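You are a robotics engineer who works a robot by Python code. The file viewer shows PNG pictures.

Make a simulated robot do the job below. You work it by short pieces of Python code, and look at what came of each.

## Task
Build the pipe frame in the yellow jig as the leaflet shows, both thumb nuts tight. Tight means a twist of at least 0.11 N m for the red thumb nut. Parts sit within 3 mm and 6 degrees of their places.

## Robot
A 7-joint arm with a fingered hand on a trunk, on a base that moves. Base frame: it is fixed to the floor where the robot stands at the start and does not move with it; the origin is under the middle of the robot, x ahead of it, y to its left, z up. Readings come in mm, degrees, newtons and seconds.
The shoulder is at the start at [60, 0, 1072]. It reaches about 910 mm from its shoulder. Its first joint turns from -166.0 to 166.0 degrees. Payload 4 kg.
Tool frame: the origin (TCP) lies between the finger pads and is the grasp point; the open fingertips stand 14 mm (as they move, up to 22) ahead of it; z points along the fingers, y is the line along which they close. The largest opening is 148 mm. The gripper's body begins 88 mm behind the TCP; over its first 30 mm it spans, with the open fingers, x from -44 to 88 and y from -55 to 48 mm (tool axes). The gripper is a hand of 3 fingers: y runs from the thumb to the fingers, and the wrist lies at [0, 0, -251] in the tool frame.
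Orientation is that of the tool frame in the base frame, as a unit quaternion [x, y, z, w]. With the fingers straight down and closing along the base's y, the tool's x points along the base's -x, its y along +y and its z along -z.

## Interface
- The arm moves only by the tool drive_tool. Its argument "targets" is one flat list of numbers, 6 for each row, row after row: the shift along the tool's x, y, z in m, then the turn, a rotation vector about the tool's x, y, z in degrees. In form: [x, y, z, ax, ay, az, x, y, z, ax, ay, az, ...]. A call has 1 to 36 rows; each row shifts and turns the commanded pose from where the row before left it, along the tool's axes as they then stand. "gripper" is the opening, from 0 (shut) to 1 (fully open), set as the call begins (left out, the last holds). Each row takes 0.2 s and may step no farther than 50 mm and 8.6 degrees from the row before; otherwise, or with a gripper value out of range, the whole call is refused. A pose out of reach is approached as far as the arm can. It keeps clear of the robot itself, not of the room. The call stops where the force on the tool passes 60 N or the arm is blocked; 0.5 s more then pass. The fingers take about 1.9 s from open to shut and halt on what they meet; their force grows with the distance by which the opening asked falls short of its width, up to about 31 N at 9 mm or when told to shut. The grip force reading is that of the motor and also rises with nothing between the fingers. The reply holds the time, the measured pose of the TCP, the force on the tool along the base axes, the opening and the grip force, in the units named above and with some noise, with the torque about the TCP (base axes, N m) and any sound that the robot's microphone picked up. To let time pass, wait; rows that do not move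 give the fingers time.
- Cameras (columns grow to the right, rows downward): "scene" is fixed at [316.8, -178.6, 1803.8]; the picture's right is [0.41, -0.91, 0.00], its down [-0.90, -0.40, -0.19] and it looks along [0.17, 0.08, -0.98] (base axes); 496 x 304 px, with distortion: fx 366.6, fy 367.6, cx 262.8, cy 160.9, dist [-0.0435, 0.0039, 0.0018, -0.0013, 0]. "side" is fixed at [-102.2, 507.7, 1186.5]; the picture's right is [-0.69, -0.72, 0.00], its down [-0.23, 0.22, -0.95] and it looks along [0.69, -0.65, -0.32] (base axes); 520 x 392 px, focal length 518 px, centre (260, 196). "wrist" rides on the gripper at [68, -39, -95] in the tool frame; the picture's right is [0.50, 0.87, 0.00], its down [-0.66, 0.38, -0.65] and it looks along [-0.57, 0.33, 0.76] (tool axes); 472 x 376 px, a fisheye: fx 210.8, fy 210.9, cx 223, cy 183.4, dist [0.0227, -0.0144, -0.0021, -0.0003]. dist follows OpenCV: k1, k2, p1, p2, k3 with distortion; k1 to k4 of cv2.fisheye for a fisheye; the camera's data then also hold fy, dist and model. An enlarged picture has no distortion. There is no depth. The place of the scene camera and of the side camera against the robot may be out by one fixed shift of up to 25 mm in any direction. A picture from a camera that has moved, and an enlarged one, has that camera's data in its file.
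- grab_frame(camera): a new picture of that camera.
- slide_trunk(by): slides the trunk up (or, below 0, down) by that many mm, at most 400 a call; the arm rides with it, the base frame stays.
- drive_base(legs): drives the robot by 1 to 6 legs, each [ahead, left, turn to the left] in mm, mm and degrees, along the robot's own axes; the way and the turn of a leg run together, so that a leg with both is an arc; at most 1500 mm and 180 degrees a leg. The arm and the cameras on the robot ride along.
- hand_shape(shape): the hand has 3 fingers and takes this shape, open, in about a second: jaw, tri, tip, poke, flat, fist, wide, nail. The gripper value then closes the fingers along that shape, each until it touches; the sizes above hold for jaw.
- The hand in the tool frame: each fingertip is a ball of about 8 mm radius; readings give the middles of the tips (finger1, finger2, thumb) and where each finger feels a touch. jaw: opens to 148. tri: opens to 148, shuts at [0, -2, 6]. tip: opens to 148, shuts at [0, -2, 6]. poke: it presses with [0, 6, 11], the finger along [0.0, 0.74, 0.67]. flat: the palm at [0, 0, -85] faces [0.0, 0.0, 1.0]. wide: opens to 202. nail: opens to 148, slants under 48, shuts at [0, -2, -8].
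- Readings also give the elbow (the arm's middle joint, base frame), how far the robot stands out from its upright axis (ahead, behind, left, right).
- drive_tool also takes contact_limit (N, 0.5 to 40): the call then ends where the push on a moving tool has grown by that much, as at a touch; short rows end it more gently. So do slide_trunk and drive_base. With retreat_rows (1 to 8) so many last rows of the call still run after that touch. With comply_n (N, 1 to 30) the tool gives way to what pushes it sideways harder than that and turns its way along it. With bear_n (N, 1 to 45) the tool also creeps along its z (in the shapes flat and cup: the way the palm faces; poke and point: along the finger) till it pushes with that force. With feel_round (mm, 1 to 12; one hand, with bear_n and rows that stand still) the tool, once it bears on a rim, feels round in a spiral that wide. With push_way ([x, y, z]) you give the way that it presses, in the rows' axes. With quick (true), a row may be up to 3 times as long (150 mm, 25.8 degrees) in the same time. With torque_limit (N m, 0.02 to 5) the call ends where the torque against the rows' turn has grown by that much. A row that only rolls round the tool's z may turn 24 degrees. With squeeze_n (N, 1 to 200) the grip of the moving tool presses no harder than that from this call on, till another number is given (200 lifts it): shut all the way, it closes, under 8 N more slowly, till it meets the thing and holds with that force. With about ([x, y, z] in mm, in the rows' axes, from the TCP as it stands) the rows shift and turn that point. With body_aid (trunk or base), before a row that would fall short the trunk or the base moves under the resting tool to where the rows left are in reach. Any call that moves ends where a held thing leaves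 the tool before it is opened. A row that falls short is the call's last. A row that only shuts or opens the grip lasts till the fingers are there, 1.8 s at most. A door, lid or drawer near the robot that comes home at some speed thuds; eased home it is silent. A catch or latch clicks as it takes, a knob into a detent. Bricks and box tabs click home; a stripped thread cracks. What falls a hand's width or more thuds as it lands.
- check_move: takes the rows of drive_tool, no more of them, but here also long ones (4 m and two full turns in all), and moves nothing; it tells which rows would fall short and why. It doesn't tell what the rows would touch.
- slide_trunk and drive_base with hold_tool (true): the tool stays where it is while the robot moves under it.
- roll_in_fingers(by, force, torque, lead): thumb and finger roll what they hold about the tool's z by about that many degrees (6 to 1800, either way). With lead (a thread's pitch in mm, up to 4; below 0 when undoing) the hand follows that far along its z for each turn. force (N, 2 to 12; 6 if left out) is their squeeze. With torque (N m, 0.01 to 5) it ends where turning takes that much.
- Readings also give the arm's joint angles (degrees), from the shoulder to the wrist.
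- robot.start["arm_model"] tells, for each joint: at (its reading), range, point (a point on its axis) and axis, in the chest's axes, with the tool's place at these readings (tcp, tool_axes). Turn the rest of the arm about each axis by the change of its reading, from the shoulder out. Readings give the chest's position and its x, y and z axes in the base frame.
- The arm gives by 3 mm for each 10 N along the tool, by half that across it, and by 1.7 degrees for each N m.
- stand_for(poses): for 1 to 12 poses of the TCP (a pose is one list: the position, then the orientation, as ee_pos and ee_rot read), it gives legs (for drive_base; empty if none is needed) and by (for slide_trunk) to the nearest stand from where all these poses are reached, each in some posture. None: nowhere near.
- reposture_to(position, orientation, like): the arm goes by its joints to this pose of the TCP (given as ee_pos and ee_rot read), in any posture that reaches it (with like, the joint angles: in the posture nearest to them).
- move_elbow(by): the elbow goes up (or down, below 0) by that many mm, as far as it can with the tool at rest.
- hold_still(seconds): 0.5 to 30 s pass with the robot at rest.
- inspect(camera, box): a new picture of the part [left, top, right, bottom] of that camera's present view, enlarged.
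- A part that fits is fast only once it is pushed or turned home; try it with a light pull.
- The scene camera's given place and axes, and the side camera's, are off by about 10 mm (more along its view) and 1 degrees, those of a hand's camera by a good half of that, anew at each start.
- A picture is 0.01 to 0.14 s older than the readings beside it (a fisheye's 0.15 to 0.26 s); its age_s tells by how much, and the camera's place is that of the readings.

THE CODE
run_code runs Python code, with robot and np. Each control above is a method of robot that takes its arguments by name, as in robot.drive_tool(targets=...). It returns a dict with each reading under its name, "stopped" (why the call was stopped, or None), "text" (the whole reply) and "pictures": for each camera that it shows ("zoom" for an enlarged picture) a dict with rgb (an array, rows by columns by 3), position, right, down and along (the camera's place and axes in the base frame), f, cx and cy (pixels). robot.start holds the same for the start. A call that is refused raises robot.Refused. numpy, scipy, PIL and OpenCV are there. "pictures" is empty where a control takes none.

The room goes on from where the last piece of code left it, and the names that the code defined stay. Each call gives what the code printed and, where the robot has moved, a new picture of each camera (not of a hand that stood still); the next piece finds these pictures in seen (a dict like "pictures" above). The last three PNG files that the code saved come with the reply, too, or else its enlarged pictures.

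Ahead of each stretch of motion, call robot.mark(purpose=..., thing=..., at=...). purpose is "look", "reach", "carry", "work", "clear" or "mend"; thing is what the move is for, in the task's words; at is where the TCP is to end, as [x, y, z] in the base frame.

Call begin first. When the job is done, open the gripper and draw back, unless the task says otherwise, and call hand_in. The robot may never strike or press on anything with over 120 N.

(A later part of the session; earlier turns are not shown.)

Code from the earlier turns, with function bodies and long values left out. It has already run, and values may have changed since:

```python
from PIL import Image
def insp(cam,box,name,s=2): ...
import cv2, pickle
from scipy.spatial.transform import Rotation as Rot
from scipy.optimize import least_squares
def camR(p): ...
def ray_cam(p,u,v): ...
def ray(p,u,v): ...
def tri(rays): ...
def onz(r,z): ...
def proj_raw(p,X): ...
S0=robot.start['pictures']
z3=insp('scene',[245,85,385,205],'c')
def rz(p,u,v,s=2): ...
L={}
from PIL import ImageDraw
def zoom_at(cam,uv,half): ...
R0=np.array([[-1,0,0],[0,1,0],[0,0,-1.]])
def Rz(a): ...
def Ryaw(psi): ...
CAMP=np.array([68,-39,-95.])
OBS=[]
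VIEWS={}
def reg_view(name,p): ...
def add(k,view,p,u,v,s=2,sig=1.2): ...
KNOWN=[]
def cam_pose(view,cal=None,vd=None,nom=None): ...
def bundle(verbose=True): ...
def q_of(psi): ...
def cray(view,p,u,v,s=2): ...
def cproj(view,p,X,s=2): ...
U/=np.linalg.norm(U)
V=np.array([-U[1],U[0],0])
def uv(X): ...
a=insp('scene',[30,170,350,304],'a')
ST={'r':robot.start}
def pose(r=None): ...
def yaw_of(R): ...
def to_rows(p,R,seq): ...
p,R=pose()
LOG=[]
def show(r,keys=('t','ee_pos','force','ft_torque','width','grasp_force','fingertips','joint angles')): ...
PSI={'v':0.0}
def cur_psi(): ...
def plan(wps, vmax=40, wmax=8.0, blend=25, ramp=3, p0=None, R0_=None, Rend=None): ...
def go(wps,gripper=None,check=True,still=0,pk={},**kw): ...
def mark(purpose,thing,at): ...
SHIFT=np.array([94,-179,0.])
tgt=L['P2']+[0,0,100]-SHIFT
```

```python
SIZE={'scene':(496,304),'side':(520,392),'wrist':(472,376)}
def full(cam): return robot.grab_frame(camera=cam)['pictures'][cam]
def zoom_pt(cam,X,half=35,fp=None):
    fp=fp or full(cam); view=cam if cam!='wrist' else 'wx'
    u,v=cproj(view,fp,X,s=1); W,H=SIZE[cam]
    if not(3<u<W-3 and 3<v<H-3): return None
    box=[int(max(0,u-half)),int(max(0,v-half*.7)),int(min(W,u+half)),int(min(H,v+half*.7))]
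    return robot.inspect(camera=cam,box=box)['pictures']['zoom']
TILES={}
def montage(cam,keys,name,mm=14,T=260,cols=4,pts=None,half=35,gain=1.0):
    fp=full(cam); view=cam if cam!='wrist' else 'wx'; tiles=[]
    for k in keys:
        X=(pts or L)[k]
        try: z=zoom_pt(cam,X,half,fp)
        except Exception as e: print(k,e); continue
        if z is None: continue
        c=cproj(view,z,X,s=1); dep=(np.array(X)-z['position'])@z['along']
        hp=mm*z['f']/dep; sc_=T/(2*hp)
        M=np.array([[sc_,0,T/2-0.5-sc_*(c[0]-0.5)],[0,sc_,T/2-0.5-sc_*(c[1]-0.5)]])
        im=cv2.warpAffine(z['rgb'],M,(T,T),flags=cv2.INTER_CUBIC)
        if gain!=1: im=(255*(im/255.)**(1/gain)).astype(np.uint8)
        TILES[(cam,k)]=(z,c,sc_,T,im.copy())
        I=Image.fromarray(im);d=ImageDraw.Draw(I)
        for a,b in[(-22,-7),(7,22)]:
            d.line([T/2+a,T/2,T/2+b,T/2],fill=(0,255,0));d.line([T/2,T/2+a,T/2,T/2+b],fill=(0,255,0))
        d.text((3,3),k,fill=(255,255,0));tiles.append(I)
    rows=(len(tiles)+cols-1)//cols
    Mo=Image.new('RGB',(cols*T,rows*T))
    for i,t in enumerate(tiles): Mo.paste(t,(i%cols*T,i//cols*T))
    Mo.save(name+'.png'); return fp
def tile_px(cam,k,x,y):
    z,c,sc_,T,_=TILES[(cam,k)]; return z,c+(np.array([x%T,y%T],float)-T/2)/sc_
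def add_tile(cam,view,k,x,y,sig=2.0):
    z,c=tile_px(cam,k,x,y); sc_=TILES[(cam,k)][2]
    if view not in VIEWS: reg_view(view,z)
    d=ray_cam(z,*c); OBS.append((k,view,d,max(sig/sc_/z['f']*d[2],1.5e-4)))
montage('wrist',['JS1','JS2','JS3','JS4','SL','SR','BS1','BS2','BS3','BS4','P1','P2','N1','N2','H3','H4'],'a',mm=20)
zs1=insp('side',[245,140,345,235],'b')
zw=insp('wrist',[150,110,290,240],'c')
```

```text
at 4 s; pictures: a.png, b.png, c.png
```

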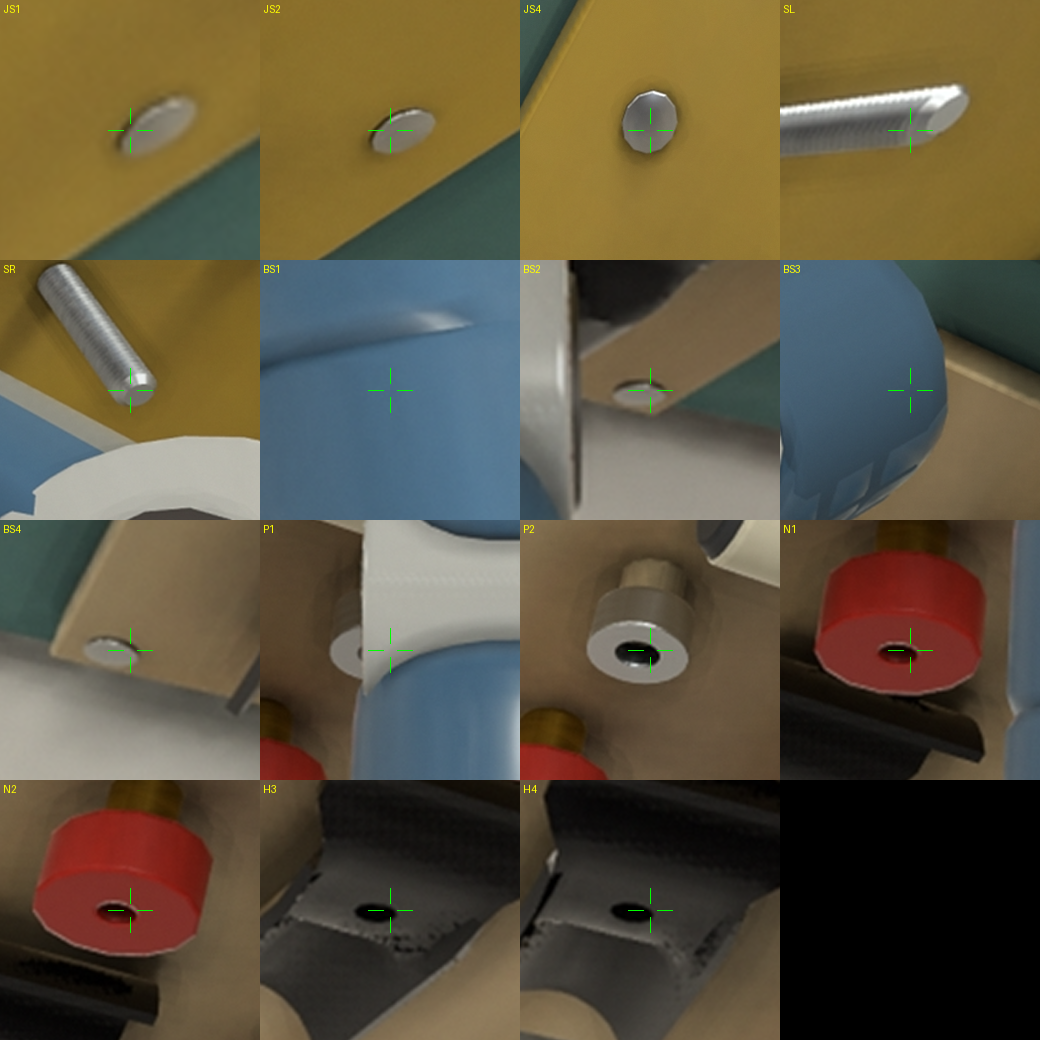

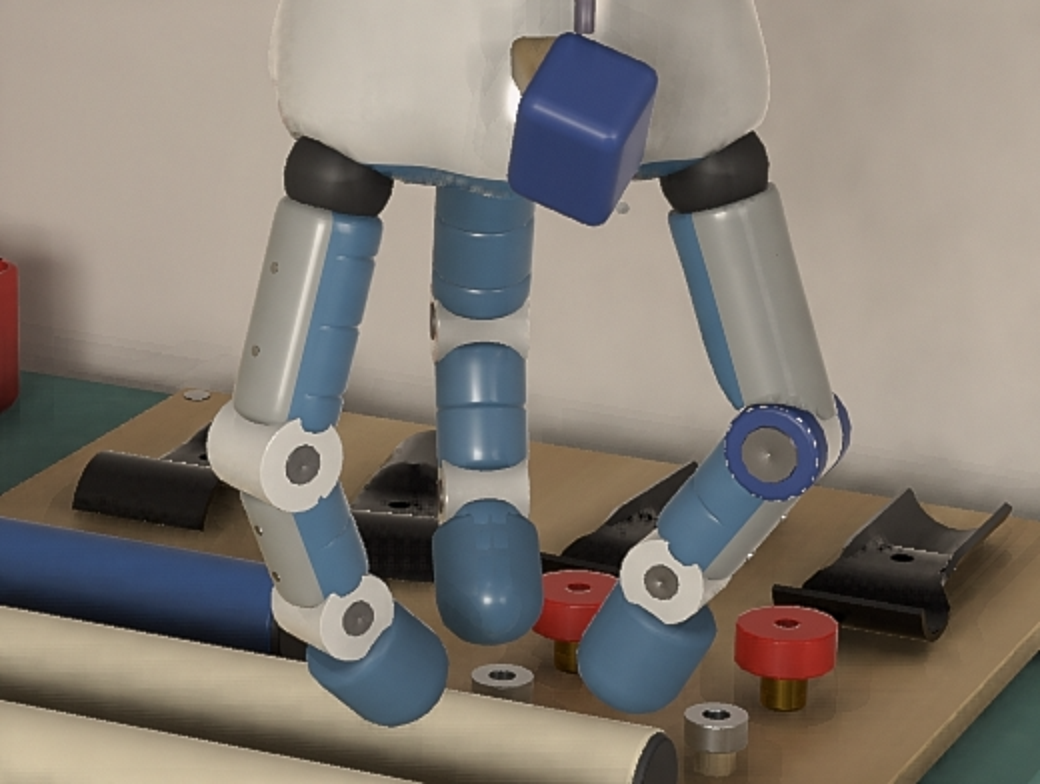

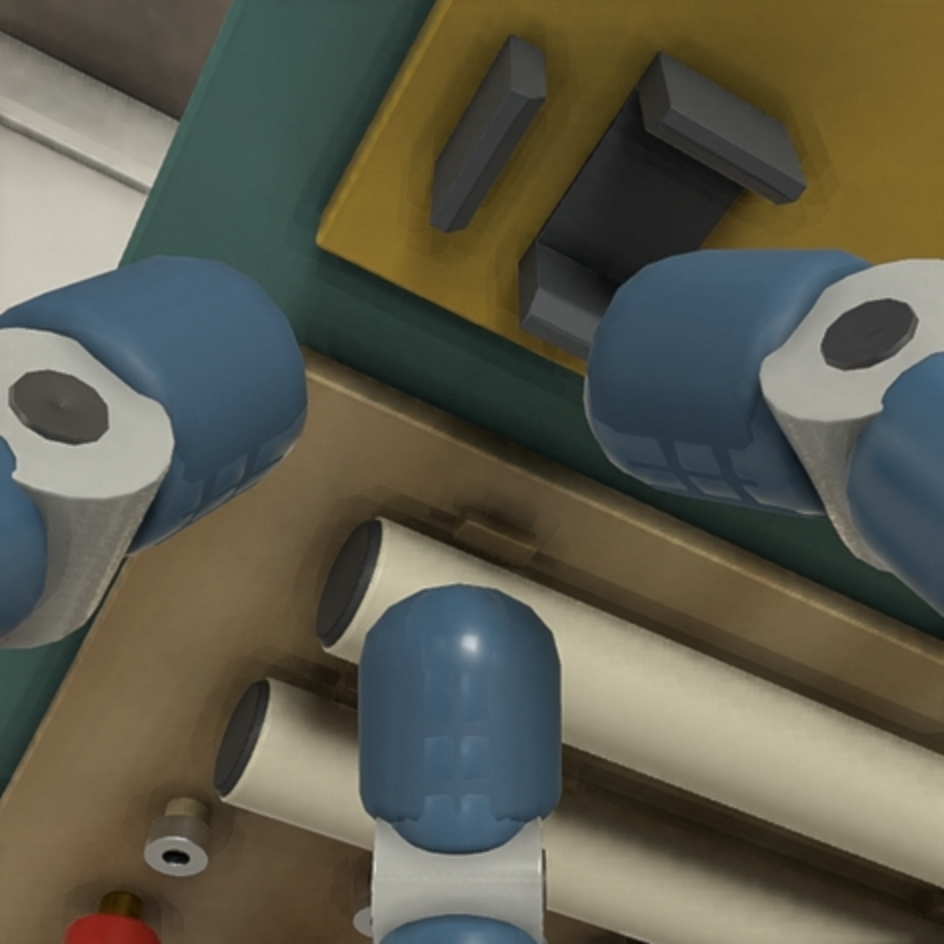

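```python
for k,x,y,s in [('JS1',160,126,3),('JS2',404,131,2),('JS4',650,122,2),('SL',952,108,4),('SR',139,394,2),('BS2',639,395,3),('BS4',111,653,2),('P2',637,653,1.5),('N1',898,653,1.5),('N2',117,912,1.5),('H3',376,913,2),('H4',632,913,2)]:
    add_tile('wrist','w1',k,x,y,s)
bundle()
def tips_base(r=None):
    r=r or ST['r'];p,R=pose(r); return [p+R@np.array(t) for t in r['fingertips']]
def overlay(view,z,name,balls=(),pts=(),lines=(),s=2,gain=1):
    im=z['rgb'] if gain==1 else (255*(z['rgb']/255.)**(1/gain)).astype(np.uint8)
    I=Image.fromarray(im).resize((im.shape[1]*s,im.shape[0]*s),Image.BICUBIC);d=ImageDraw.Draw(I)
    for X,rad in balls:
        w=X-z['position'];w/=np.linalg.norm(w);e1=np.cross(w,[0.1,0.2,1]);e1/=np.linalg.norm(e1);e2=np.cross(w,e1)
        d.line([tuple(cproj(view,z,X+rad*(np.cos(t)*e1+np.sin(t)*e2),s)) for t in np.linspace(0,2*np.pi,40)],fill=(255,0,255))
    for X in pts:
        c=cproj(view,z,X,s);d.line([c[0]-6,c[1],c[0]+6,c[1]],fill=(0,255,0));d.line([c[0],c[1]-6,c[0],c[1]+6],fill=(0,255,0))
    for ln in lines: d.line([tuple(cproj(view,z,X,s)) for X in ln],fill=(0,255,0))
    I.save(name+'.png')
def circ(C,rad,R=np.eye(3)): return [np.array(C)+R@np.array([rad*np.cos(t),rad*np.sin(t),0]) for t in np.linspace(0,2*np.pi,48)]
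overlay('side',zs1,'b',balls=[(t,8) for t in tips_base()],pts=tips_base())
overlay('w1',zw,'c',balls=[(t,8) for t in tips_base()],pts=tips_base())
```

```text
scene [ 1.5   0.17 -0.27 -0.34 -0.43  0.86] +- [4.52 4.22 3.99 0.28 0.22 0.33]
side [ 2.59  0.92 -5.39  0.12  0.19 -0.02] +- [4.79 4.81 2.8  0.08 0.31 0.13]
wrist [ 2.37 -4.38  7.82  0.45  0.08  0.04] +- [1.81 2.18 2.14 0.08 0.21 0.26]
N1 [ 566.91 -242.53  808.81] +- [0.99 1.07 2.83]
N2 [ 514.94 -260.54  808.8 ] +- [0.88 0.88 2.83]
P1 [ 551.53 -198.22  801.88] +- [1.09 1.08 2.85]
P2 [ 499.4  -216.19  801.88] +- [0.93 0.89 2.85]
SL [460.2  165.21 822.79] +- [2.72 2.01 2.88]
SR [510.51  22.24 822.76] +- [2.02 1.49 2.88]
rms 0.4428360556636043 [('H4', 'scene', np.float64(1.0)), ('BS3', 'w0', np.float64(1.0)), ('H2', 'scene', np.float64(1.0)), ('SR', 'side', np.float64(0.9)), ('N2', 'w0', np.float64(0.7)), ('H2', 'w0', np.float64(0.7))]
at 4 s; pictures: b.png, c.png
```

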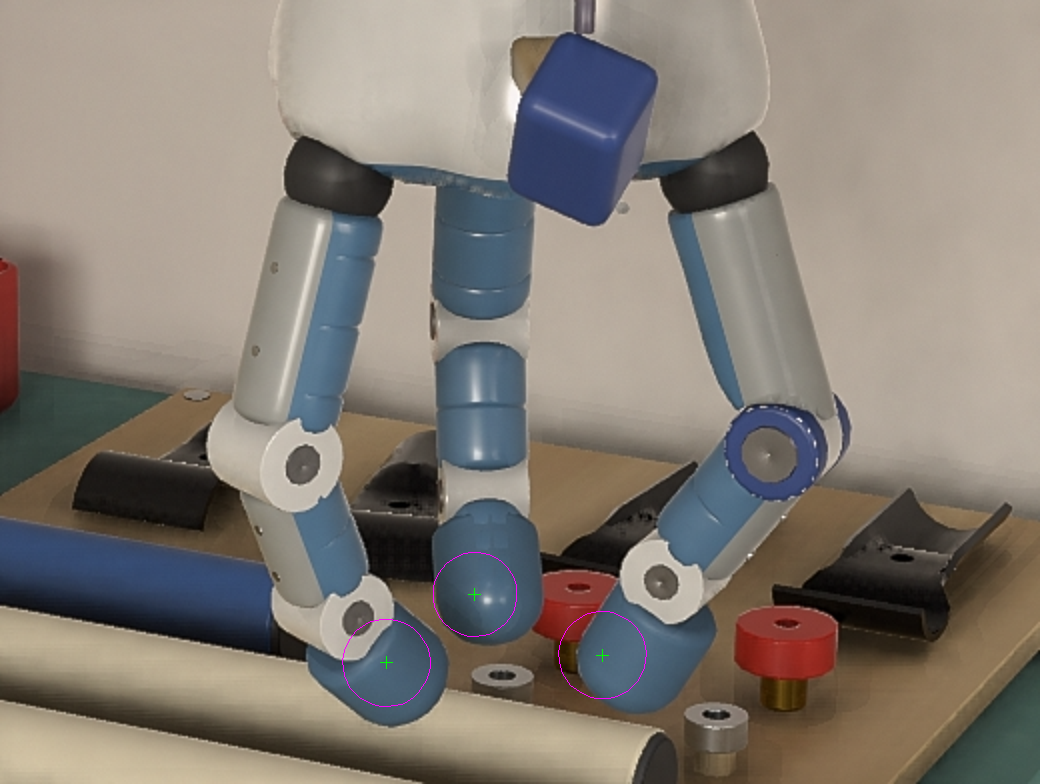

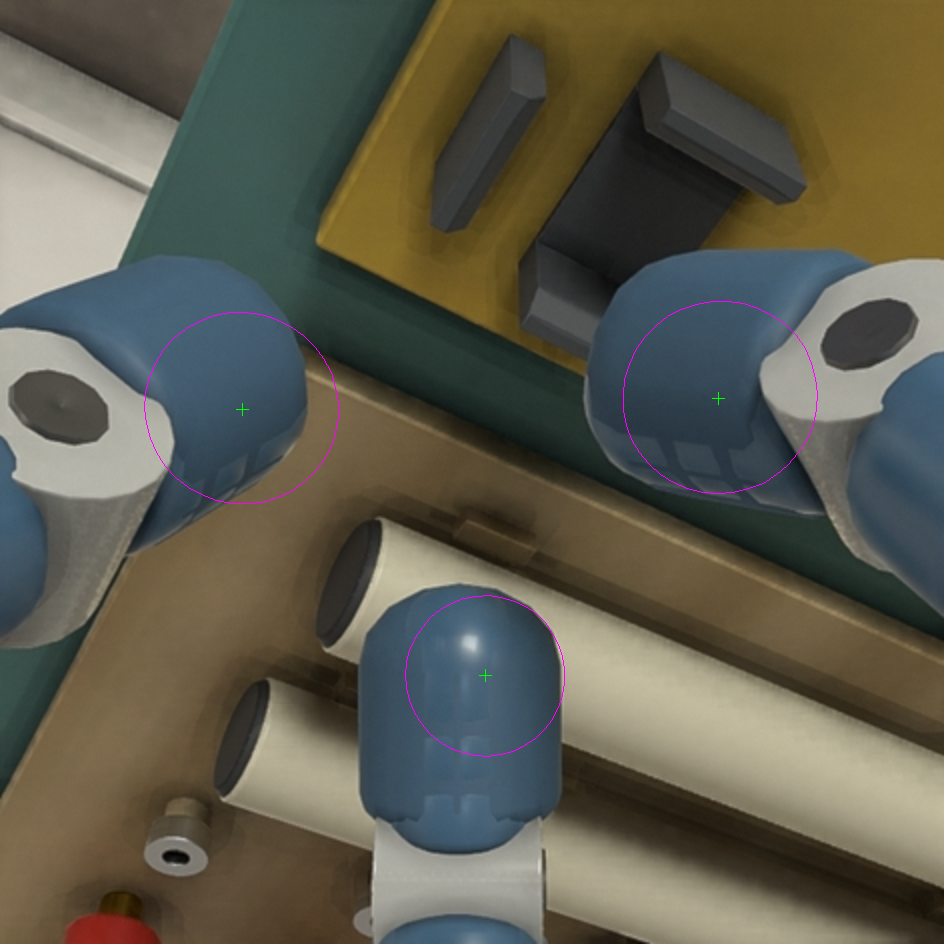

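```python
tb=tips_base()
for X,px in zip(tb,[(683,385),(460,666),(209,378)]): KNOWN.append((X,'w1',ray_cam(zw,px[0]/2,px[1]/2),6e-3))
for X,px in zip(tb,[(402,678),(487,600),(624,666)]): KNOWN.append((X,'side',ray_cam(zs1,px[0]/2,px[1]/2),1.5e-3))
bundle()
mark('reach','first spacer',pose()[0]+SHIFT)
r=show(robot.drive_base(legs=[[94,-179,0]]))
print(r['text'])
```

```text
scene [ 1.51 -0.36  2.72 -0.45 -0.44  0.4 ] +- [4.55 4.19 3.06 0.27 0.22 0.2 ]
side [ 8.19  7.8  -3.15  0.13 -0.25 -0.18] +- [3.06 2.43 1.8  0.08 0.19 0.1 ]
wrist [ 5.6  -2.69  7.25  0.48  0.4  -0.31] +- [0.6  0.56 1.29 0.08 0.12 0.18]
N1 [ 568.14 -243.04  809.93] +- [0.75 0.86 0.85]
N2 [ 515.88 -260.65  809.92] +- [0.74 0.75 0.85]
P1 [ 553.09 -198.5   802.98] +- [0.72 0.85 0.86]
P2 [ 500.68 -216.08  802.97] +- [0.64 0.71 0.85]
SL [464.57 166.57 823.92] +- [1.26 1.2  0.93]
SR [513.81  22.82 823.89] +- [0.91 0.91 0.93]
rms 0.44414829157154384 [('H4', 'scene', np.float64(1.0)), ('H2', 'scene', np.float64(1.0)), ('BS3', 'w0', np.float64(1.0)), ('SR', 'side', np.float64(0.8)), ('H2', 'w0', np.float64(0.7)), ('BS1', 'w0', np.float64(0.7))]
t: 5.6 | ee_pos: [501.0, -219.3, 901.4] | force: [0.4, -0.7, -0.4] | ft_torque: [-0.02, -0.01, -0.01] | width: 30.5 | grasp_force: 0.0 | fingertips: [[19.9, 10.8, 6.2], [-19.2, 10.7, 6.0], [-0.9, -23.2, 6.1]] | joint angles: [-13.2, 16.2, -21.5, 127.4, 9.3, 37.9, -34.0] | yaw -70.88 tilt 0.26 | stopped: None
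t: 5.6
ee_pos: [501.0, -219.3, 901.4]
ee_rot: [0.58, 0.815, -0.002, 0.001]
force: [0.4, -0.7, -0.4]
ft_torque: [-0.02, -0.01, -0.01]
width: 30.5
grasp_force: 0.0
shape: tip
fingertips: [[19.9, 10.8, 6.2], [-19.2, 10.7, 6.0], [-0.9, -23.2, 6.1]]
joint angles: [-13.2, 16.2, -21.5, 127.4, 9.3, 37.9, -34.0]
elbow: [280.1, -167.0, 1384.2]
trunk travel left (down, up): [-507.0, 83.0]
robot x, y, heading: [94.6, -178.9, -0.1]
stands out: [461.0, 328.0, 326.0, 316.0]
chest position: [93.4, -181.3, 1071.5]
chest axes: [[1.0, 0.0, 0.0002], [0.0, 1.0, -0.0007], [-0.0002, 0.0007, 1.0]]
at 6 s; pictures: scene, wrist, side
```

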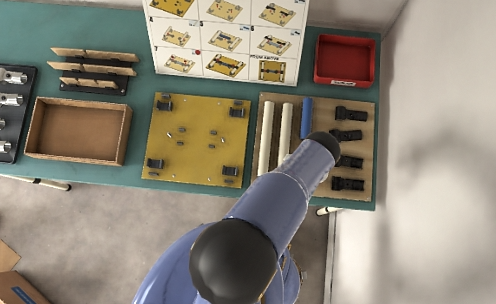

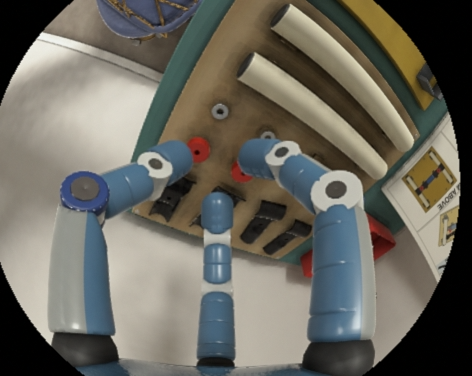

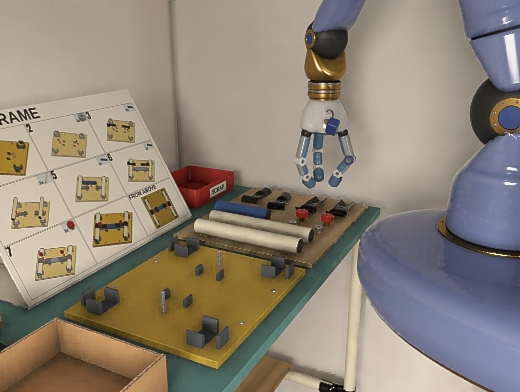

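```python
montage('wrist',['P1','P2','N1','N2','H1','H2','H3','H4','BS1','BS2','BS3','BS4','JS2'],'a',mm=18,gain=1.3)
zs2=insp('side',[285,140,375,240],'b')
overlay('side',zs2,'b',balls=[(t,8) for t in tips_base()],pts=tips_base())
```

```text
at 6 s; pictures: a.png, b.png
```

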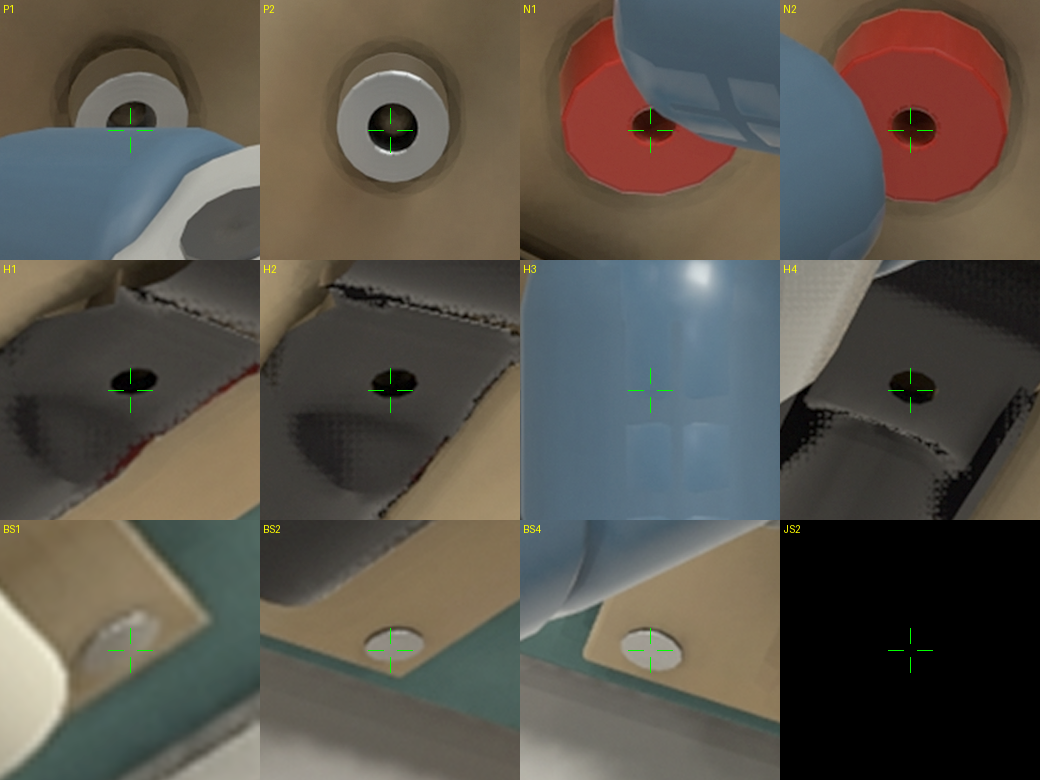

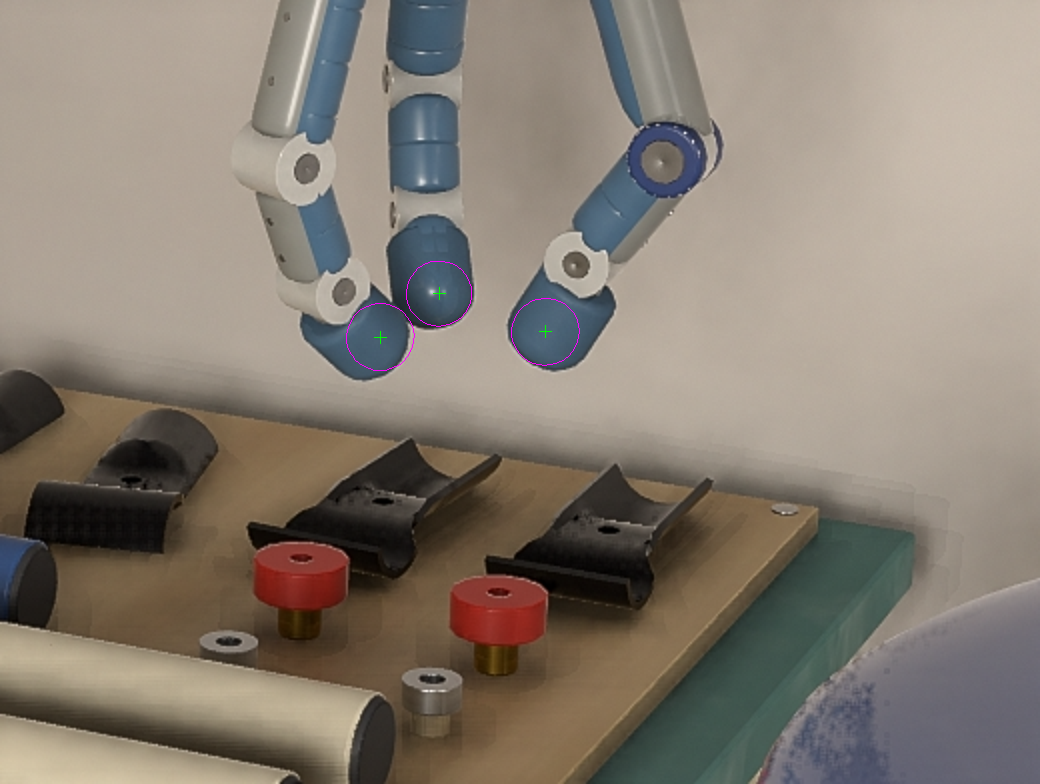

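```python
for k,x,y,s in [('P1',132,124,3),('P2',393,127,1),('N1',654,125,2),('N2',914,126,1.5),('H1',134,382,2),('H2',394,383,2),('H4',912,387,1.5),('BS2',394,645,2),('BS4',651,650,2),('BS1',122,645,5)]:
    add_tile('wrist','w2',k,x,y,s)
for X,px in zip(tips_base(),[(375,341),(437,293),(545,333)]): KNOWN.append((X,'side',ray_cam(zs2,px[0]/2,px[1]/2),1.5e-3))
bundle(2)
U=L['SR']-L['SL'];U[2]=0;U/=np.linalg.norm(U);V=np.array([-U[1],U[0],0]);Z=np.array([0,0,1.])
print('jig yaw',np.degrees(np.arctan2(V[1],V[0])),[np.degrees(np.arctan2(*(L[a]-L[b])[1::-1])) for a,b in[('JS1','JS3'),('JS2','JS4')]],np.linalg.norm(L['SR']-L['SL']))
z=insp('side',[295,200,340,240],'a')
def cyl(C,rad,h): return [circ(C,rad),circ(np.array(C)-[0,0,h],rad)]
overlay('side',z,'a',lines=cyl(L['P2'],8,7)+[circ(L['P2']-[0,0,16],5.5)]+cyl(L['N2'],13,11)+[circ(L['N2']-[0,0,23],6),circ(L['P2'],3.5)])
z=insp('side',[150,245,237,320],'b')
overlay('side',z,'b',lines=[circ(L['SL']-[0,0,2],3),circ(L['SL']-[0,0,35],3),circ(L['SR']-[0,0,2],3),circ(L['SR']-[0,0,35],3)])
zJ=z
zK=insp('scene',[155,110,238,161],'c')
```

```text
scene [ 2.11 -0.65  2.19 -0.43 -0.4   0.42] +- [4.38 3.88 2.31 0.26 0.2  0.12]
side [ 8.25  6.85 -2.56  0.17 -0.21 -0.18] +- [2.1  1.87 1.55 0.07 0.11 0.08]
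wrist [ 5.14 -2.47  7.22  0.47  0.34 -0.34] +- [0.45 0.49 0.93 0.07 0.08 0.11]
BS1 [689.14 -19.44 789.63] +- [0.9  0.93 0.73]
BS2 [ 794.47 -326.31  789.67] +- [1.02 1.   0.74]
BS3 [ 429.86 -107.77  789.63] +- [0.61 0.63 0.72]
BS4 [ 535.15 -414.9   789.62] +- [0.68 0.76 0.73]
H1 [ 739.46 -278.89  794.17] +- [1.   0.92 0.9 ]
H2 [ 673.24 -287.87  794.23] +- [0.86 0.83 0.88]
H3 [ 603.99 -318.24  798.09] +- [0.7  0.77 0.78]
H4 [ 544.98 -344.93  798.12] +- [0.61 0.69 0.76]
JS1 [579.19 178.42 792.15] +- [1.06 1.01 0.77]
JS2 [611.6   83.83 792.13] +- [0.96 0.88 0.77]
JS3 [367.17 105.85 792.17] +- [0.88 0.82 0.77]
JS4 [399.66  11.27 792.12] +- [0.67 0.63 0.76]
N1 [ 567.91 -242.64  810.08] +- [0.55 0.64 0.7 ]
N2 [ 515.76 -260.26  810.06] +- [0.51 0.58 0.69]
P1 [ 552.79 -198.23  803.09] +- [0.58 0.64 0.7 ]
P2 [ 500.64 -215.9   803.08] +- [0.49 0.55 0.69]
SL [464.28 166.46 824.28] +- [0.99 0.98 0.83]
SR [513.51  22.82 824.25] +- [0.84 0.71 0.84]
rms 0.48554762176644245 [('H2', 'scene', np.float64(1.2)), ('H4', 'scene', np.float64(1.2)), ('SR', 'side', np.float64(0.9)), ('BS1', 'w0', np.float64(0.9)), ('BS1', 'w2', np.float64(0.9)), ('BS4', 'w2', np.float64(0.9))]
jig yaw 18.919644969058318 [np.float64(18.894389686852403), np.float64(18.898719252668062)] 151.84232402858825
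at 6 s; pictures: a.png, b.png, c.png
```

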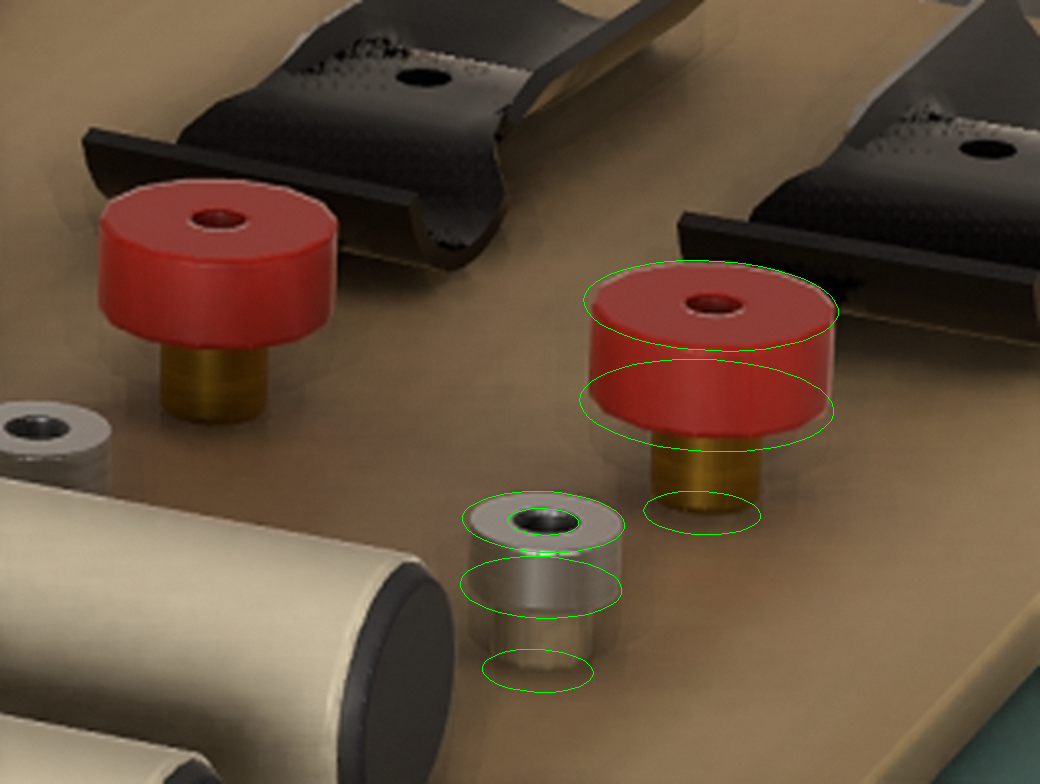

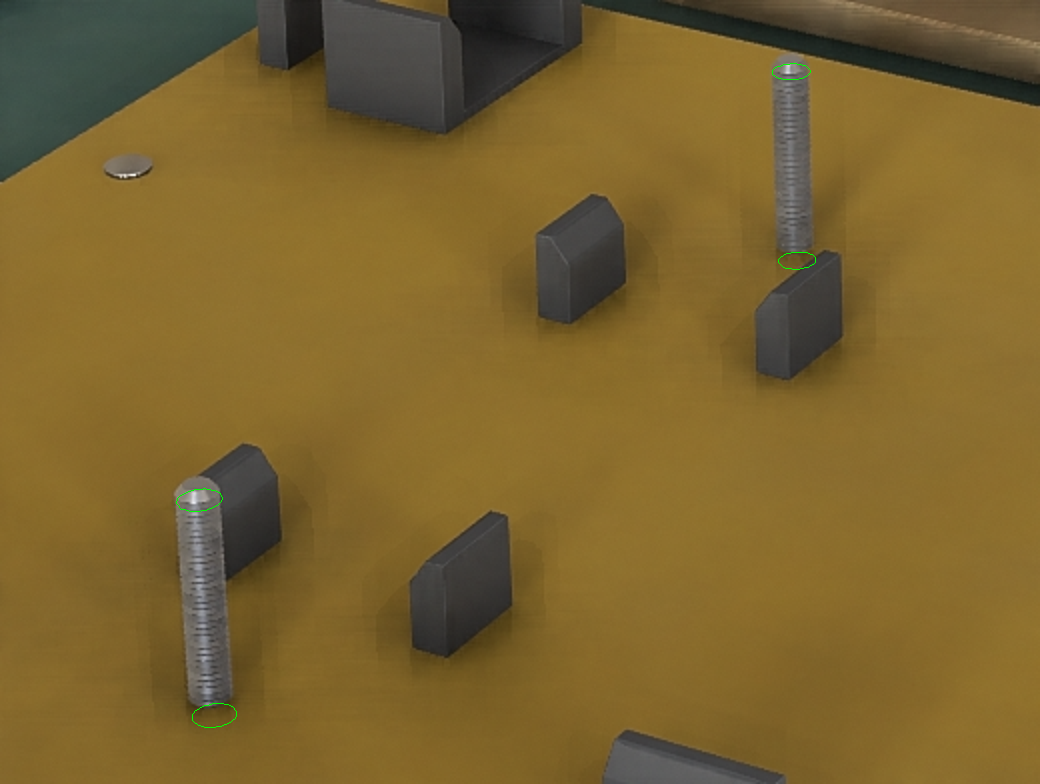

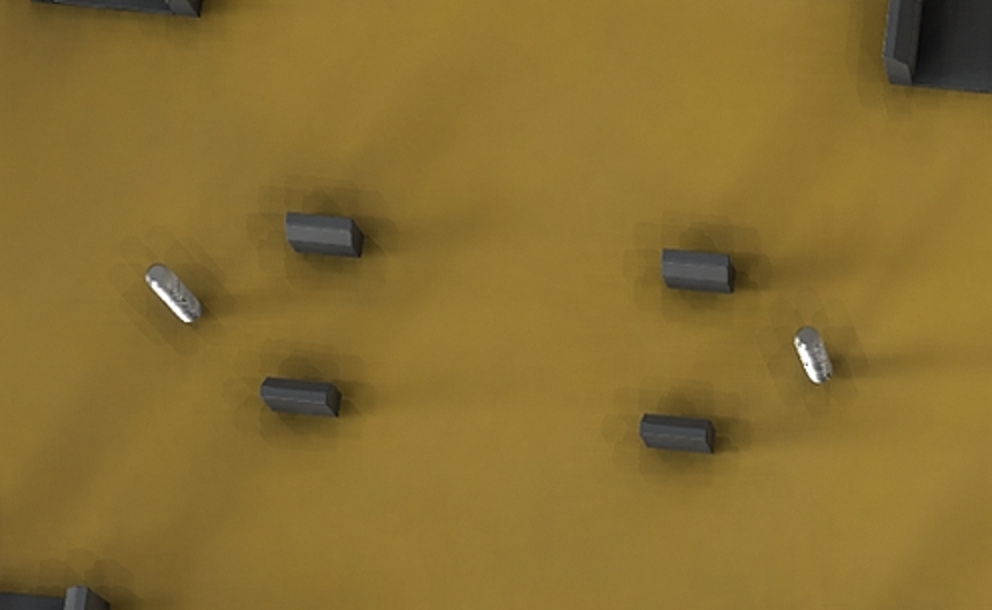

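```python
ZJ=791.7;ZB=789.4
C0=(L['SL']+L['SR'])/2; C0[2]=ZJ
def jig(X): d=np.array(X)-C0; return np.array([d@U,d@V,d[2]])
def fromjig(u,v,h): return C0+u*U+v*V+h*Z
for nm,px in [('gLn base a',(413,651)),('gLn base b',(446,656)),('gLn base c',(511,604)),('gRn a',(758,374)),('gRn b',(789,378)),('gRn c',(842,335)),('gRf a',(539,318)),('gRf b',(569,322)),('gRf c',(625,282)),('cradle',(329,105)),('cradle',(446,131)),('cradle',(581,43)),('stop',(261,65)),('stop',(287,69))]:
    print(nm,jig(onz(cray('side',zJ,*px),ZJ)))
print(jig(tri([cray('side',zJ,443,565),cray('scene',zK,262,394)])[0]),jig(tri([cray('side',zJ,508,515),cray('scene',zK,327,400)])[0]))
print('pipe2 end',uv(L['P2']),uv(L['P1']))
PS0=18.9-90
G=L['P2'].copy();G[2]=806.2
mark('reach','first spacer',G)
r=go([(G+[0,0,25],PS0)],gripper=26/148)
```

```text
gLn base a [-53.19 -16.81   0.  ]
gLn base b [-52.21 -21.63   0.  ]
gLn base c [-36.6  -21.77   0.  ]
gRn a [ 36.81 -16.97   0.  ]
gRn b [ 37.86 -21.83   0.  ]
gRn c [ 53.45 -21.86   0.  ]
gRf a [36.97 22.94  0.  ]
gRf b [37.97 18.05  0.  ]
gRf c [53.24 17.69  0.  ]
cradle [85.25 97.71  0.  ]
cradle [85.81 74.29  0.  ]
cradle [125.45  73.66   0.  ]
stop [ 93.04 117.59   0.  ]
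stop [ 93.74 112.64   0.  ]
[-52.17 -21.47  14.25] [-36.7  -21.52  14.22]
pipe2 end [366.56 403.59 803.08] [366.76 458.66 803.09]
4 rows
t: 6.8 | ee_pos: [498.7, -213.6, 829.8] | force: [-0.1, 0.7, -0.6] | ft_torque: [0.01, 0.01, 0.03] | width: 25.8 | grasp_force: 0.0 | fingertips: [[18.0, 10.1, 5.8], [-18.5, 11.1, 5.9], [0.2, -20.2, 6.1]] | joint angles: [-8.9, 26.6, -16.0, 129.6, 16.0, 25.7, -39.2] | joints allow a turn about the tool's z of: [260.0, -210.0] | yaw -70.88 tilt 0.34 | stopped: None
at 7 s; pictures: scene, wrist, side
```

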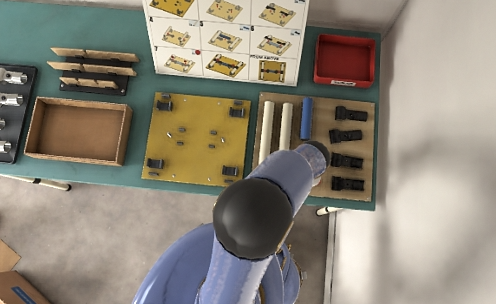

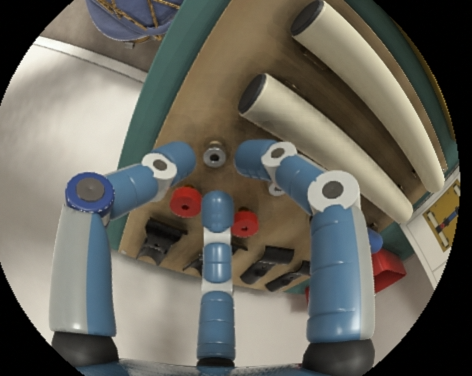

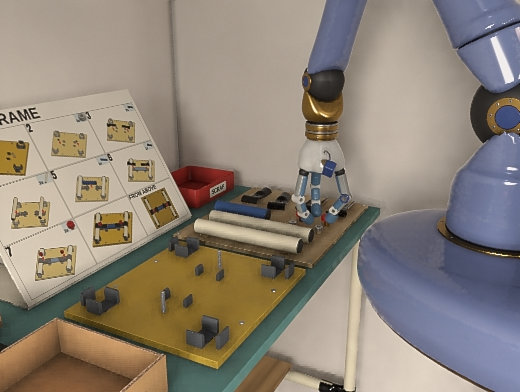

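```python
p,R=pose()
fp=full('wrist'); print(p+R@CAMP, fp['position'], fp['position']-R@CAMP)
def on_plane(r,X0,n): o,d=r; return o+d*((X0-o)@n)/(d@n)
r1=LOG[1];p1,R1=pose(r1)
for nm,px,off in [('distal',(660,580),9.5),('middle',(768,455),11),('base',(714,170),0),('tip lowest',(640,712),0),('tip outer',(716,635),0),('tip inner',(579,655),0)]:
    X=on_plane(cray('side',zs1,*px),p1+R1[:,0]*off,R1[:,0]); print(nm,R1.T@(X-p1))
zs3=insp('side',[265,165,355,255],'a')
zw3=insp('wrist',[165,60,345,240],'b')
for nm,px in [('p1 near',(227,467)),('p1 far',(263,86)),('p2 near',(324,477)),('p2 far',(356,95)),('blue near',(444,276)),('blue far',(459,68))]:
    print(nm,uv(onz(cray('scene',z3,*px),807)))
montage('wrist',['P2','N2','N1','H4','H3','H2','H1','BS4'],'c',mm=16,gain=1.2)
```

```text
[ 439.9  -161.67  924.75] [ 440.  -162.4  923.2] [ 498.8  -214.33  828.25]
distal [  9.5  -35.24 -15.91]
middle [ 11.   -55.3  -42.94]
base [  0.   -39.65 -89.91]
tip lowest [ -0.   -28.35  14.27]
tip outer [  0.   -42.68  -3.31]
tip inner [ -0.   -16.06   5.12]
p1 near [265.31 399.76 807.  ]
p1 far [264.7  619.36 807.  ]
p2 near [318.34 399.39 807.  ]
p2 far [317.7  619.21 807.  ]
blue near [375.14 518.36 807.  ]
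blue far [374.74 641.13 807.  ]
at 7 s; pictures: a.png, b.png, c.png
```

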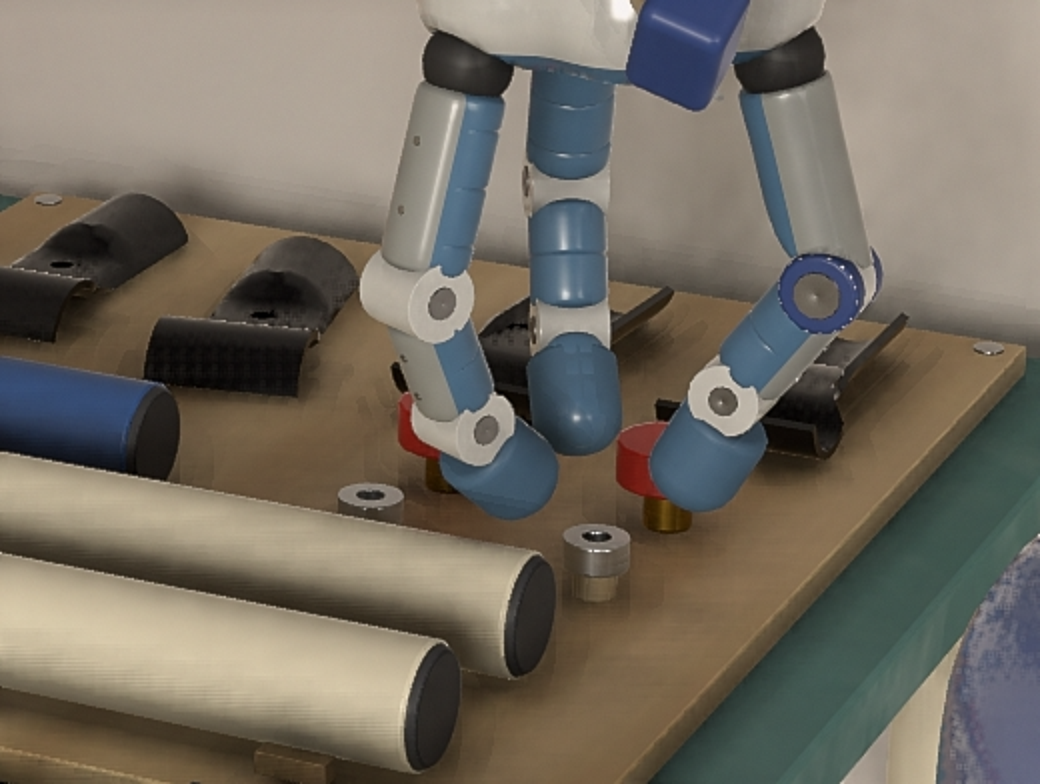

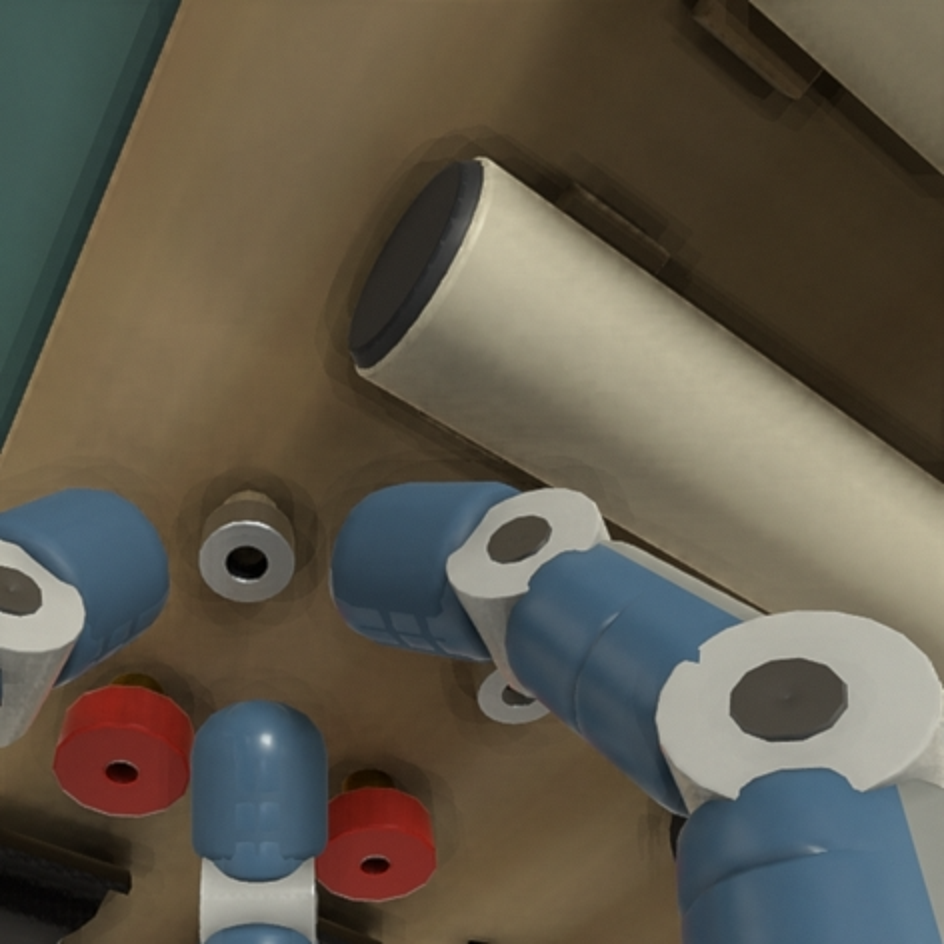

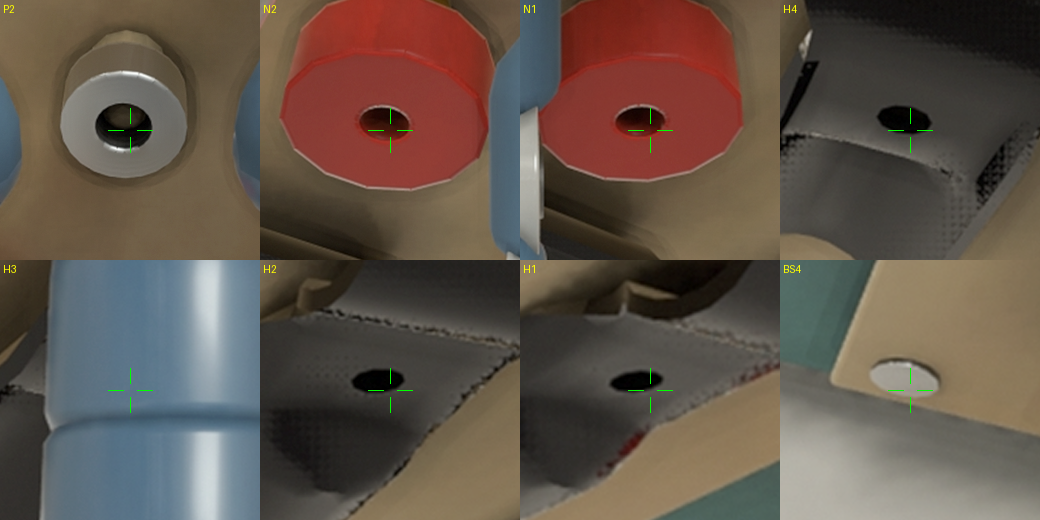

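```python
def locate_cam(obs,cam='wrist',rot_sig=0.08,pos_sig=2.0):
    # obs: [(k,x,y)] in tile px; gives the shift of the camera against its reported place
    ds=[]
    for k,x,y in obs:
        z,c=tile_px(cam,k,x,y); ds.append((L[k],ray_cam(z,*c),TILES[(cam,k)][2]*z['f']))
    o,R=cam_pose('wx',nom=(np.array(z['position'],float),Rot.from_matrix(camR(z)).as_matrix()))
    def res(x):
        R2=Rot.from_rotvec(np.radians(x[3:])).as_matrix()@R; r=[]
        for X,d,f in ds:
            c=R2@(X-o-x[:3]); r.append((c/np.linalg.norm(c)-d)*f/2)
        return np.concatenate(r+[x[:3]/pos_sig,x[3:]/rot_sig])
    s=least_squares(res,np.zeros(6)); return s.x,np.sqrt((s.fun**2).mean())
print(locate_cam([('P2',124,125),('N2',384,122),('N1',640,120),('H4',904,119),('H2',378,381),('H1',637,381),('BS4',904,379)]))
r=show(robot.hold_still(seconds=0.5))
fp=full('wrist'); print(fp['position']-pose()[1]@CAMP,fp['age_s'])
montage('wrist',['P2','N2','N1','H4','H3','H2','H1','BS4'],'c',mm=16,gain=1.2)
```

```text
(array([ 0.5 ,  0.68,  1.36, -0.01, -0.04,  0.07]), np.float64(0.3632815405403294))
t: 7.3 | ee_pos: [499.0, -213.6, 829.9] | force: [-0.5, -0.3, -0.9] | mean force: [-0.06, -0.67, 0.21] | ft_torque: [0.0, -0.01, -0.03] | width: 26.1 | grasp_force: 0.1 | fingertips: [[18.0, 10.1, 5.8], [-18.5, 11.1, 5.9], [0.2, -20.2, 6.1]] | joint angles: [-8.9, 26.5, -16.0, 129.6, 16.1, 25.7, -39.2] | yaw -70.88 tilt 0.23 | stopped: None
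[ 499.11 -214.18  828.33] 0.255
at 7 s; pictures: scene, wrist, side, c.png
```

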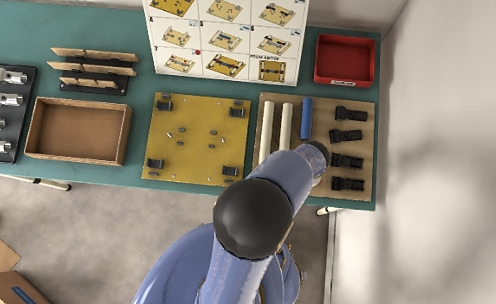

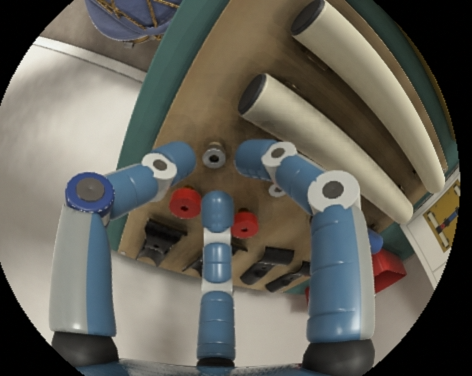

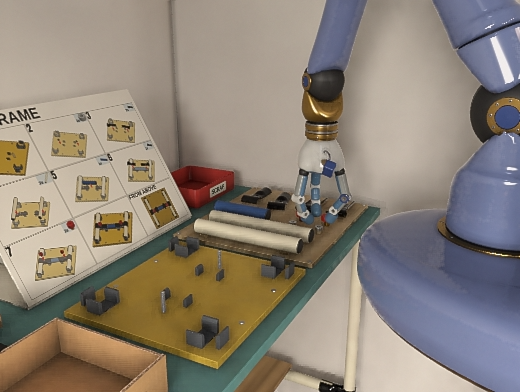

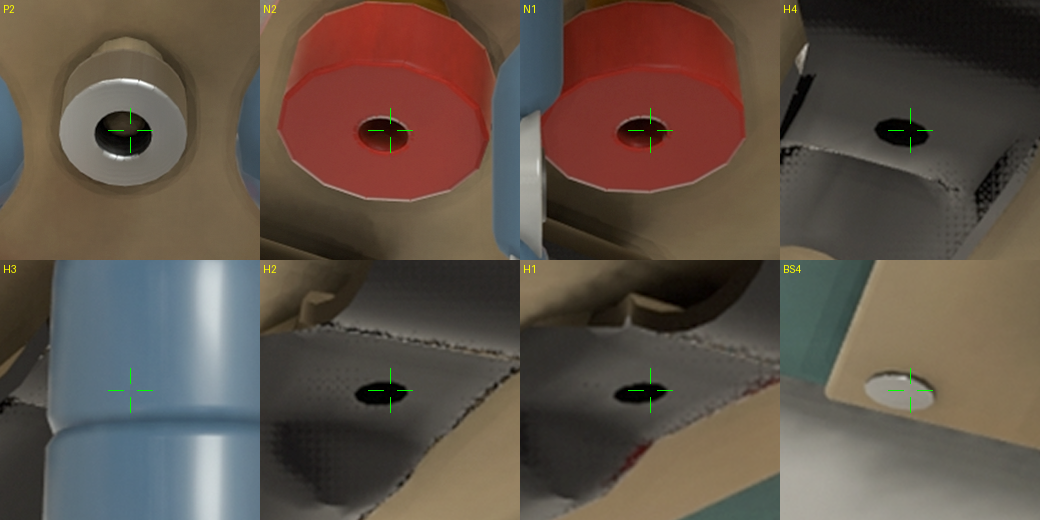

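```python
print(locate_cam([('P2',123,133),('N2',383,133),('N1',642,132),('H4',901,132),('H2',381,393),('H1',640,393),('BS4',899,391)]))
reg_view('w3',fp)
for v,r in [('w0',robot.start),('w1',LOG[1]),('w2',LOG[2]),('w3',LOG[-1])]:
    p,R=pose(r); o,Rc=VIEWS[v]
    print(v,R.T@(o-p), np.degrees(Rot.from_matrix(Rc@R).as_rotvec()), r['chest position'],r['ee_rot'])
for r in LOG:
    if r['pictures']:
        w=r['pictures'].get('wrist'); p,R=pose(r); print(R.T@(w['position']-p),w['position'],w['age_s'])
print(LOG[3]['text'])
```

```text
(array([ 0.36,  0.71, -0.25,  0.01, -0.05,  0.05]), np.float64(0.27346967344198375))
w0 [ 67.9  -38.41 -94.88] [ 36.89  21.26 -57.28] [-0.2, -1.3, 1071.1] [0.0, 1.0, 0.001, 0.0]
w1 [ 66.29 -40.54 -92.43] [ 37.04  21.2  -57.42] [0.0, -1.2, 1071.1] [0.58, 0.815, -0.003, 0.0]
w2 [ 68.92 -38.83 -92.39] [ 36.88  21.26 -57.22] [93.4, -181.3, 1071.5] [0.58, 0.815, -0.002, 0.001]
w3 [ 67.42 -39.08 -93.43] [ 36.99  21.34 -57.34] [93.5, -181.6, 1071.5] [0.58, 0.815, -0.002, 0.0]
t: 6.8
ee_pos: [498.7, -213.6, 829.8]
ee_rot: [0.58, 0.815, -0.003, 0.0]
force: [-0.1, 0.7, -0.6]
ft_torque: [0.01, 0.01, 0.03]
width: 25.8
grasp_force: 0.0
shape: tip
fingertips: [[18.0, 10.1, 5.8], [-18.5, 11.1, 5.9], [0.2, -20.2, 6.1]]
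joint angles: [-8.9, 26.6, -16.0, 129.6, 16.0, 25.7, -39.2]
elbow: [332.0, -163.5, 1357.4]
joints allow a turn about the tool's z of: [260.0, -210.0]
trunk travel left (down, up): [-507.0, 83.0]
robot x, y, heading: [94.4, -178.5, -0.1]
stands out: [460.0, 328.0, 326.0, 315.0]
chest position: [93.3, -181.6, 1071.5]
chest axes: [[1.0, -0.0001, 0.0001], [0.0001, 1.0, -0.0001], [-0.0001, 0.0001, 1.0]]
at 7 s; pictures: none, as the robot has not moved
```

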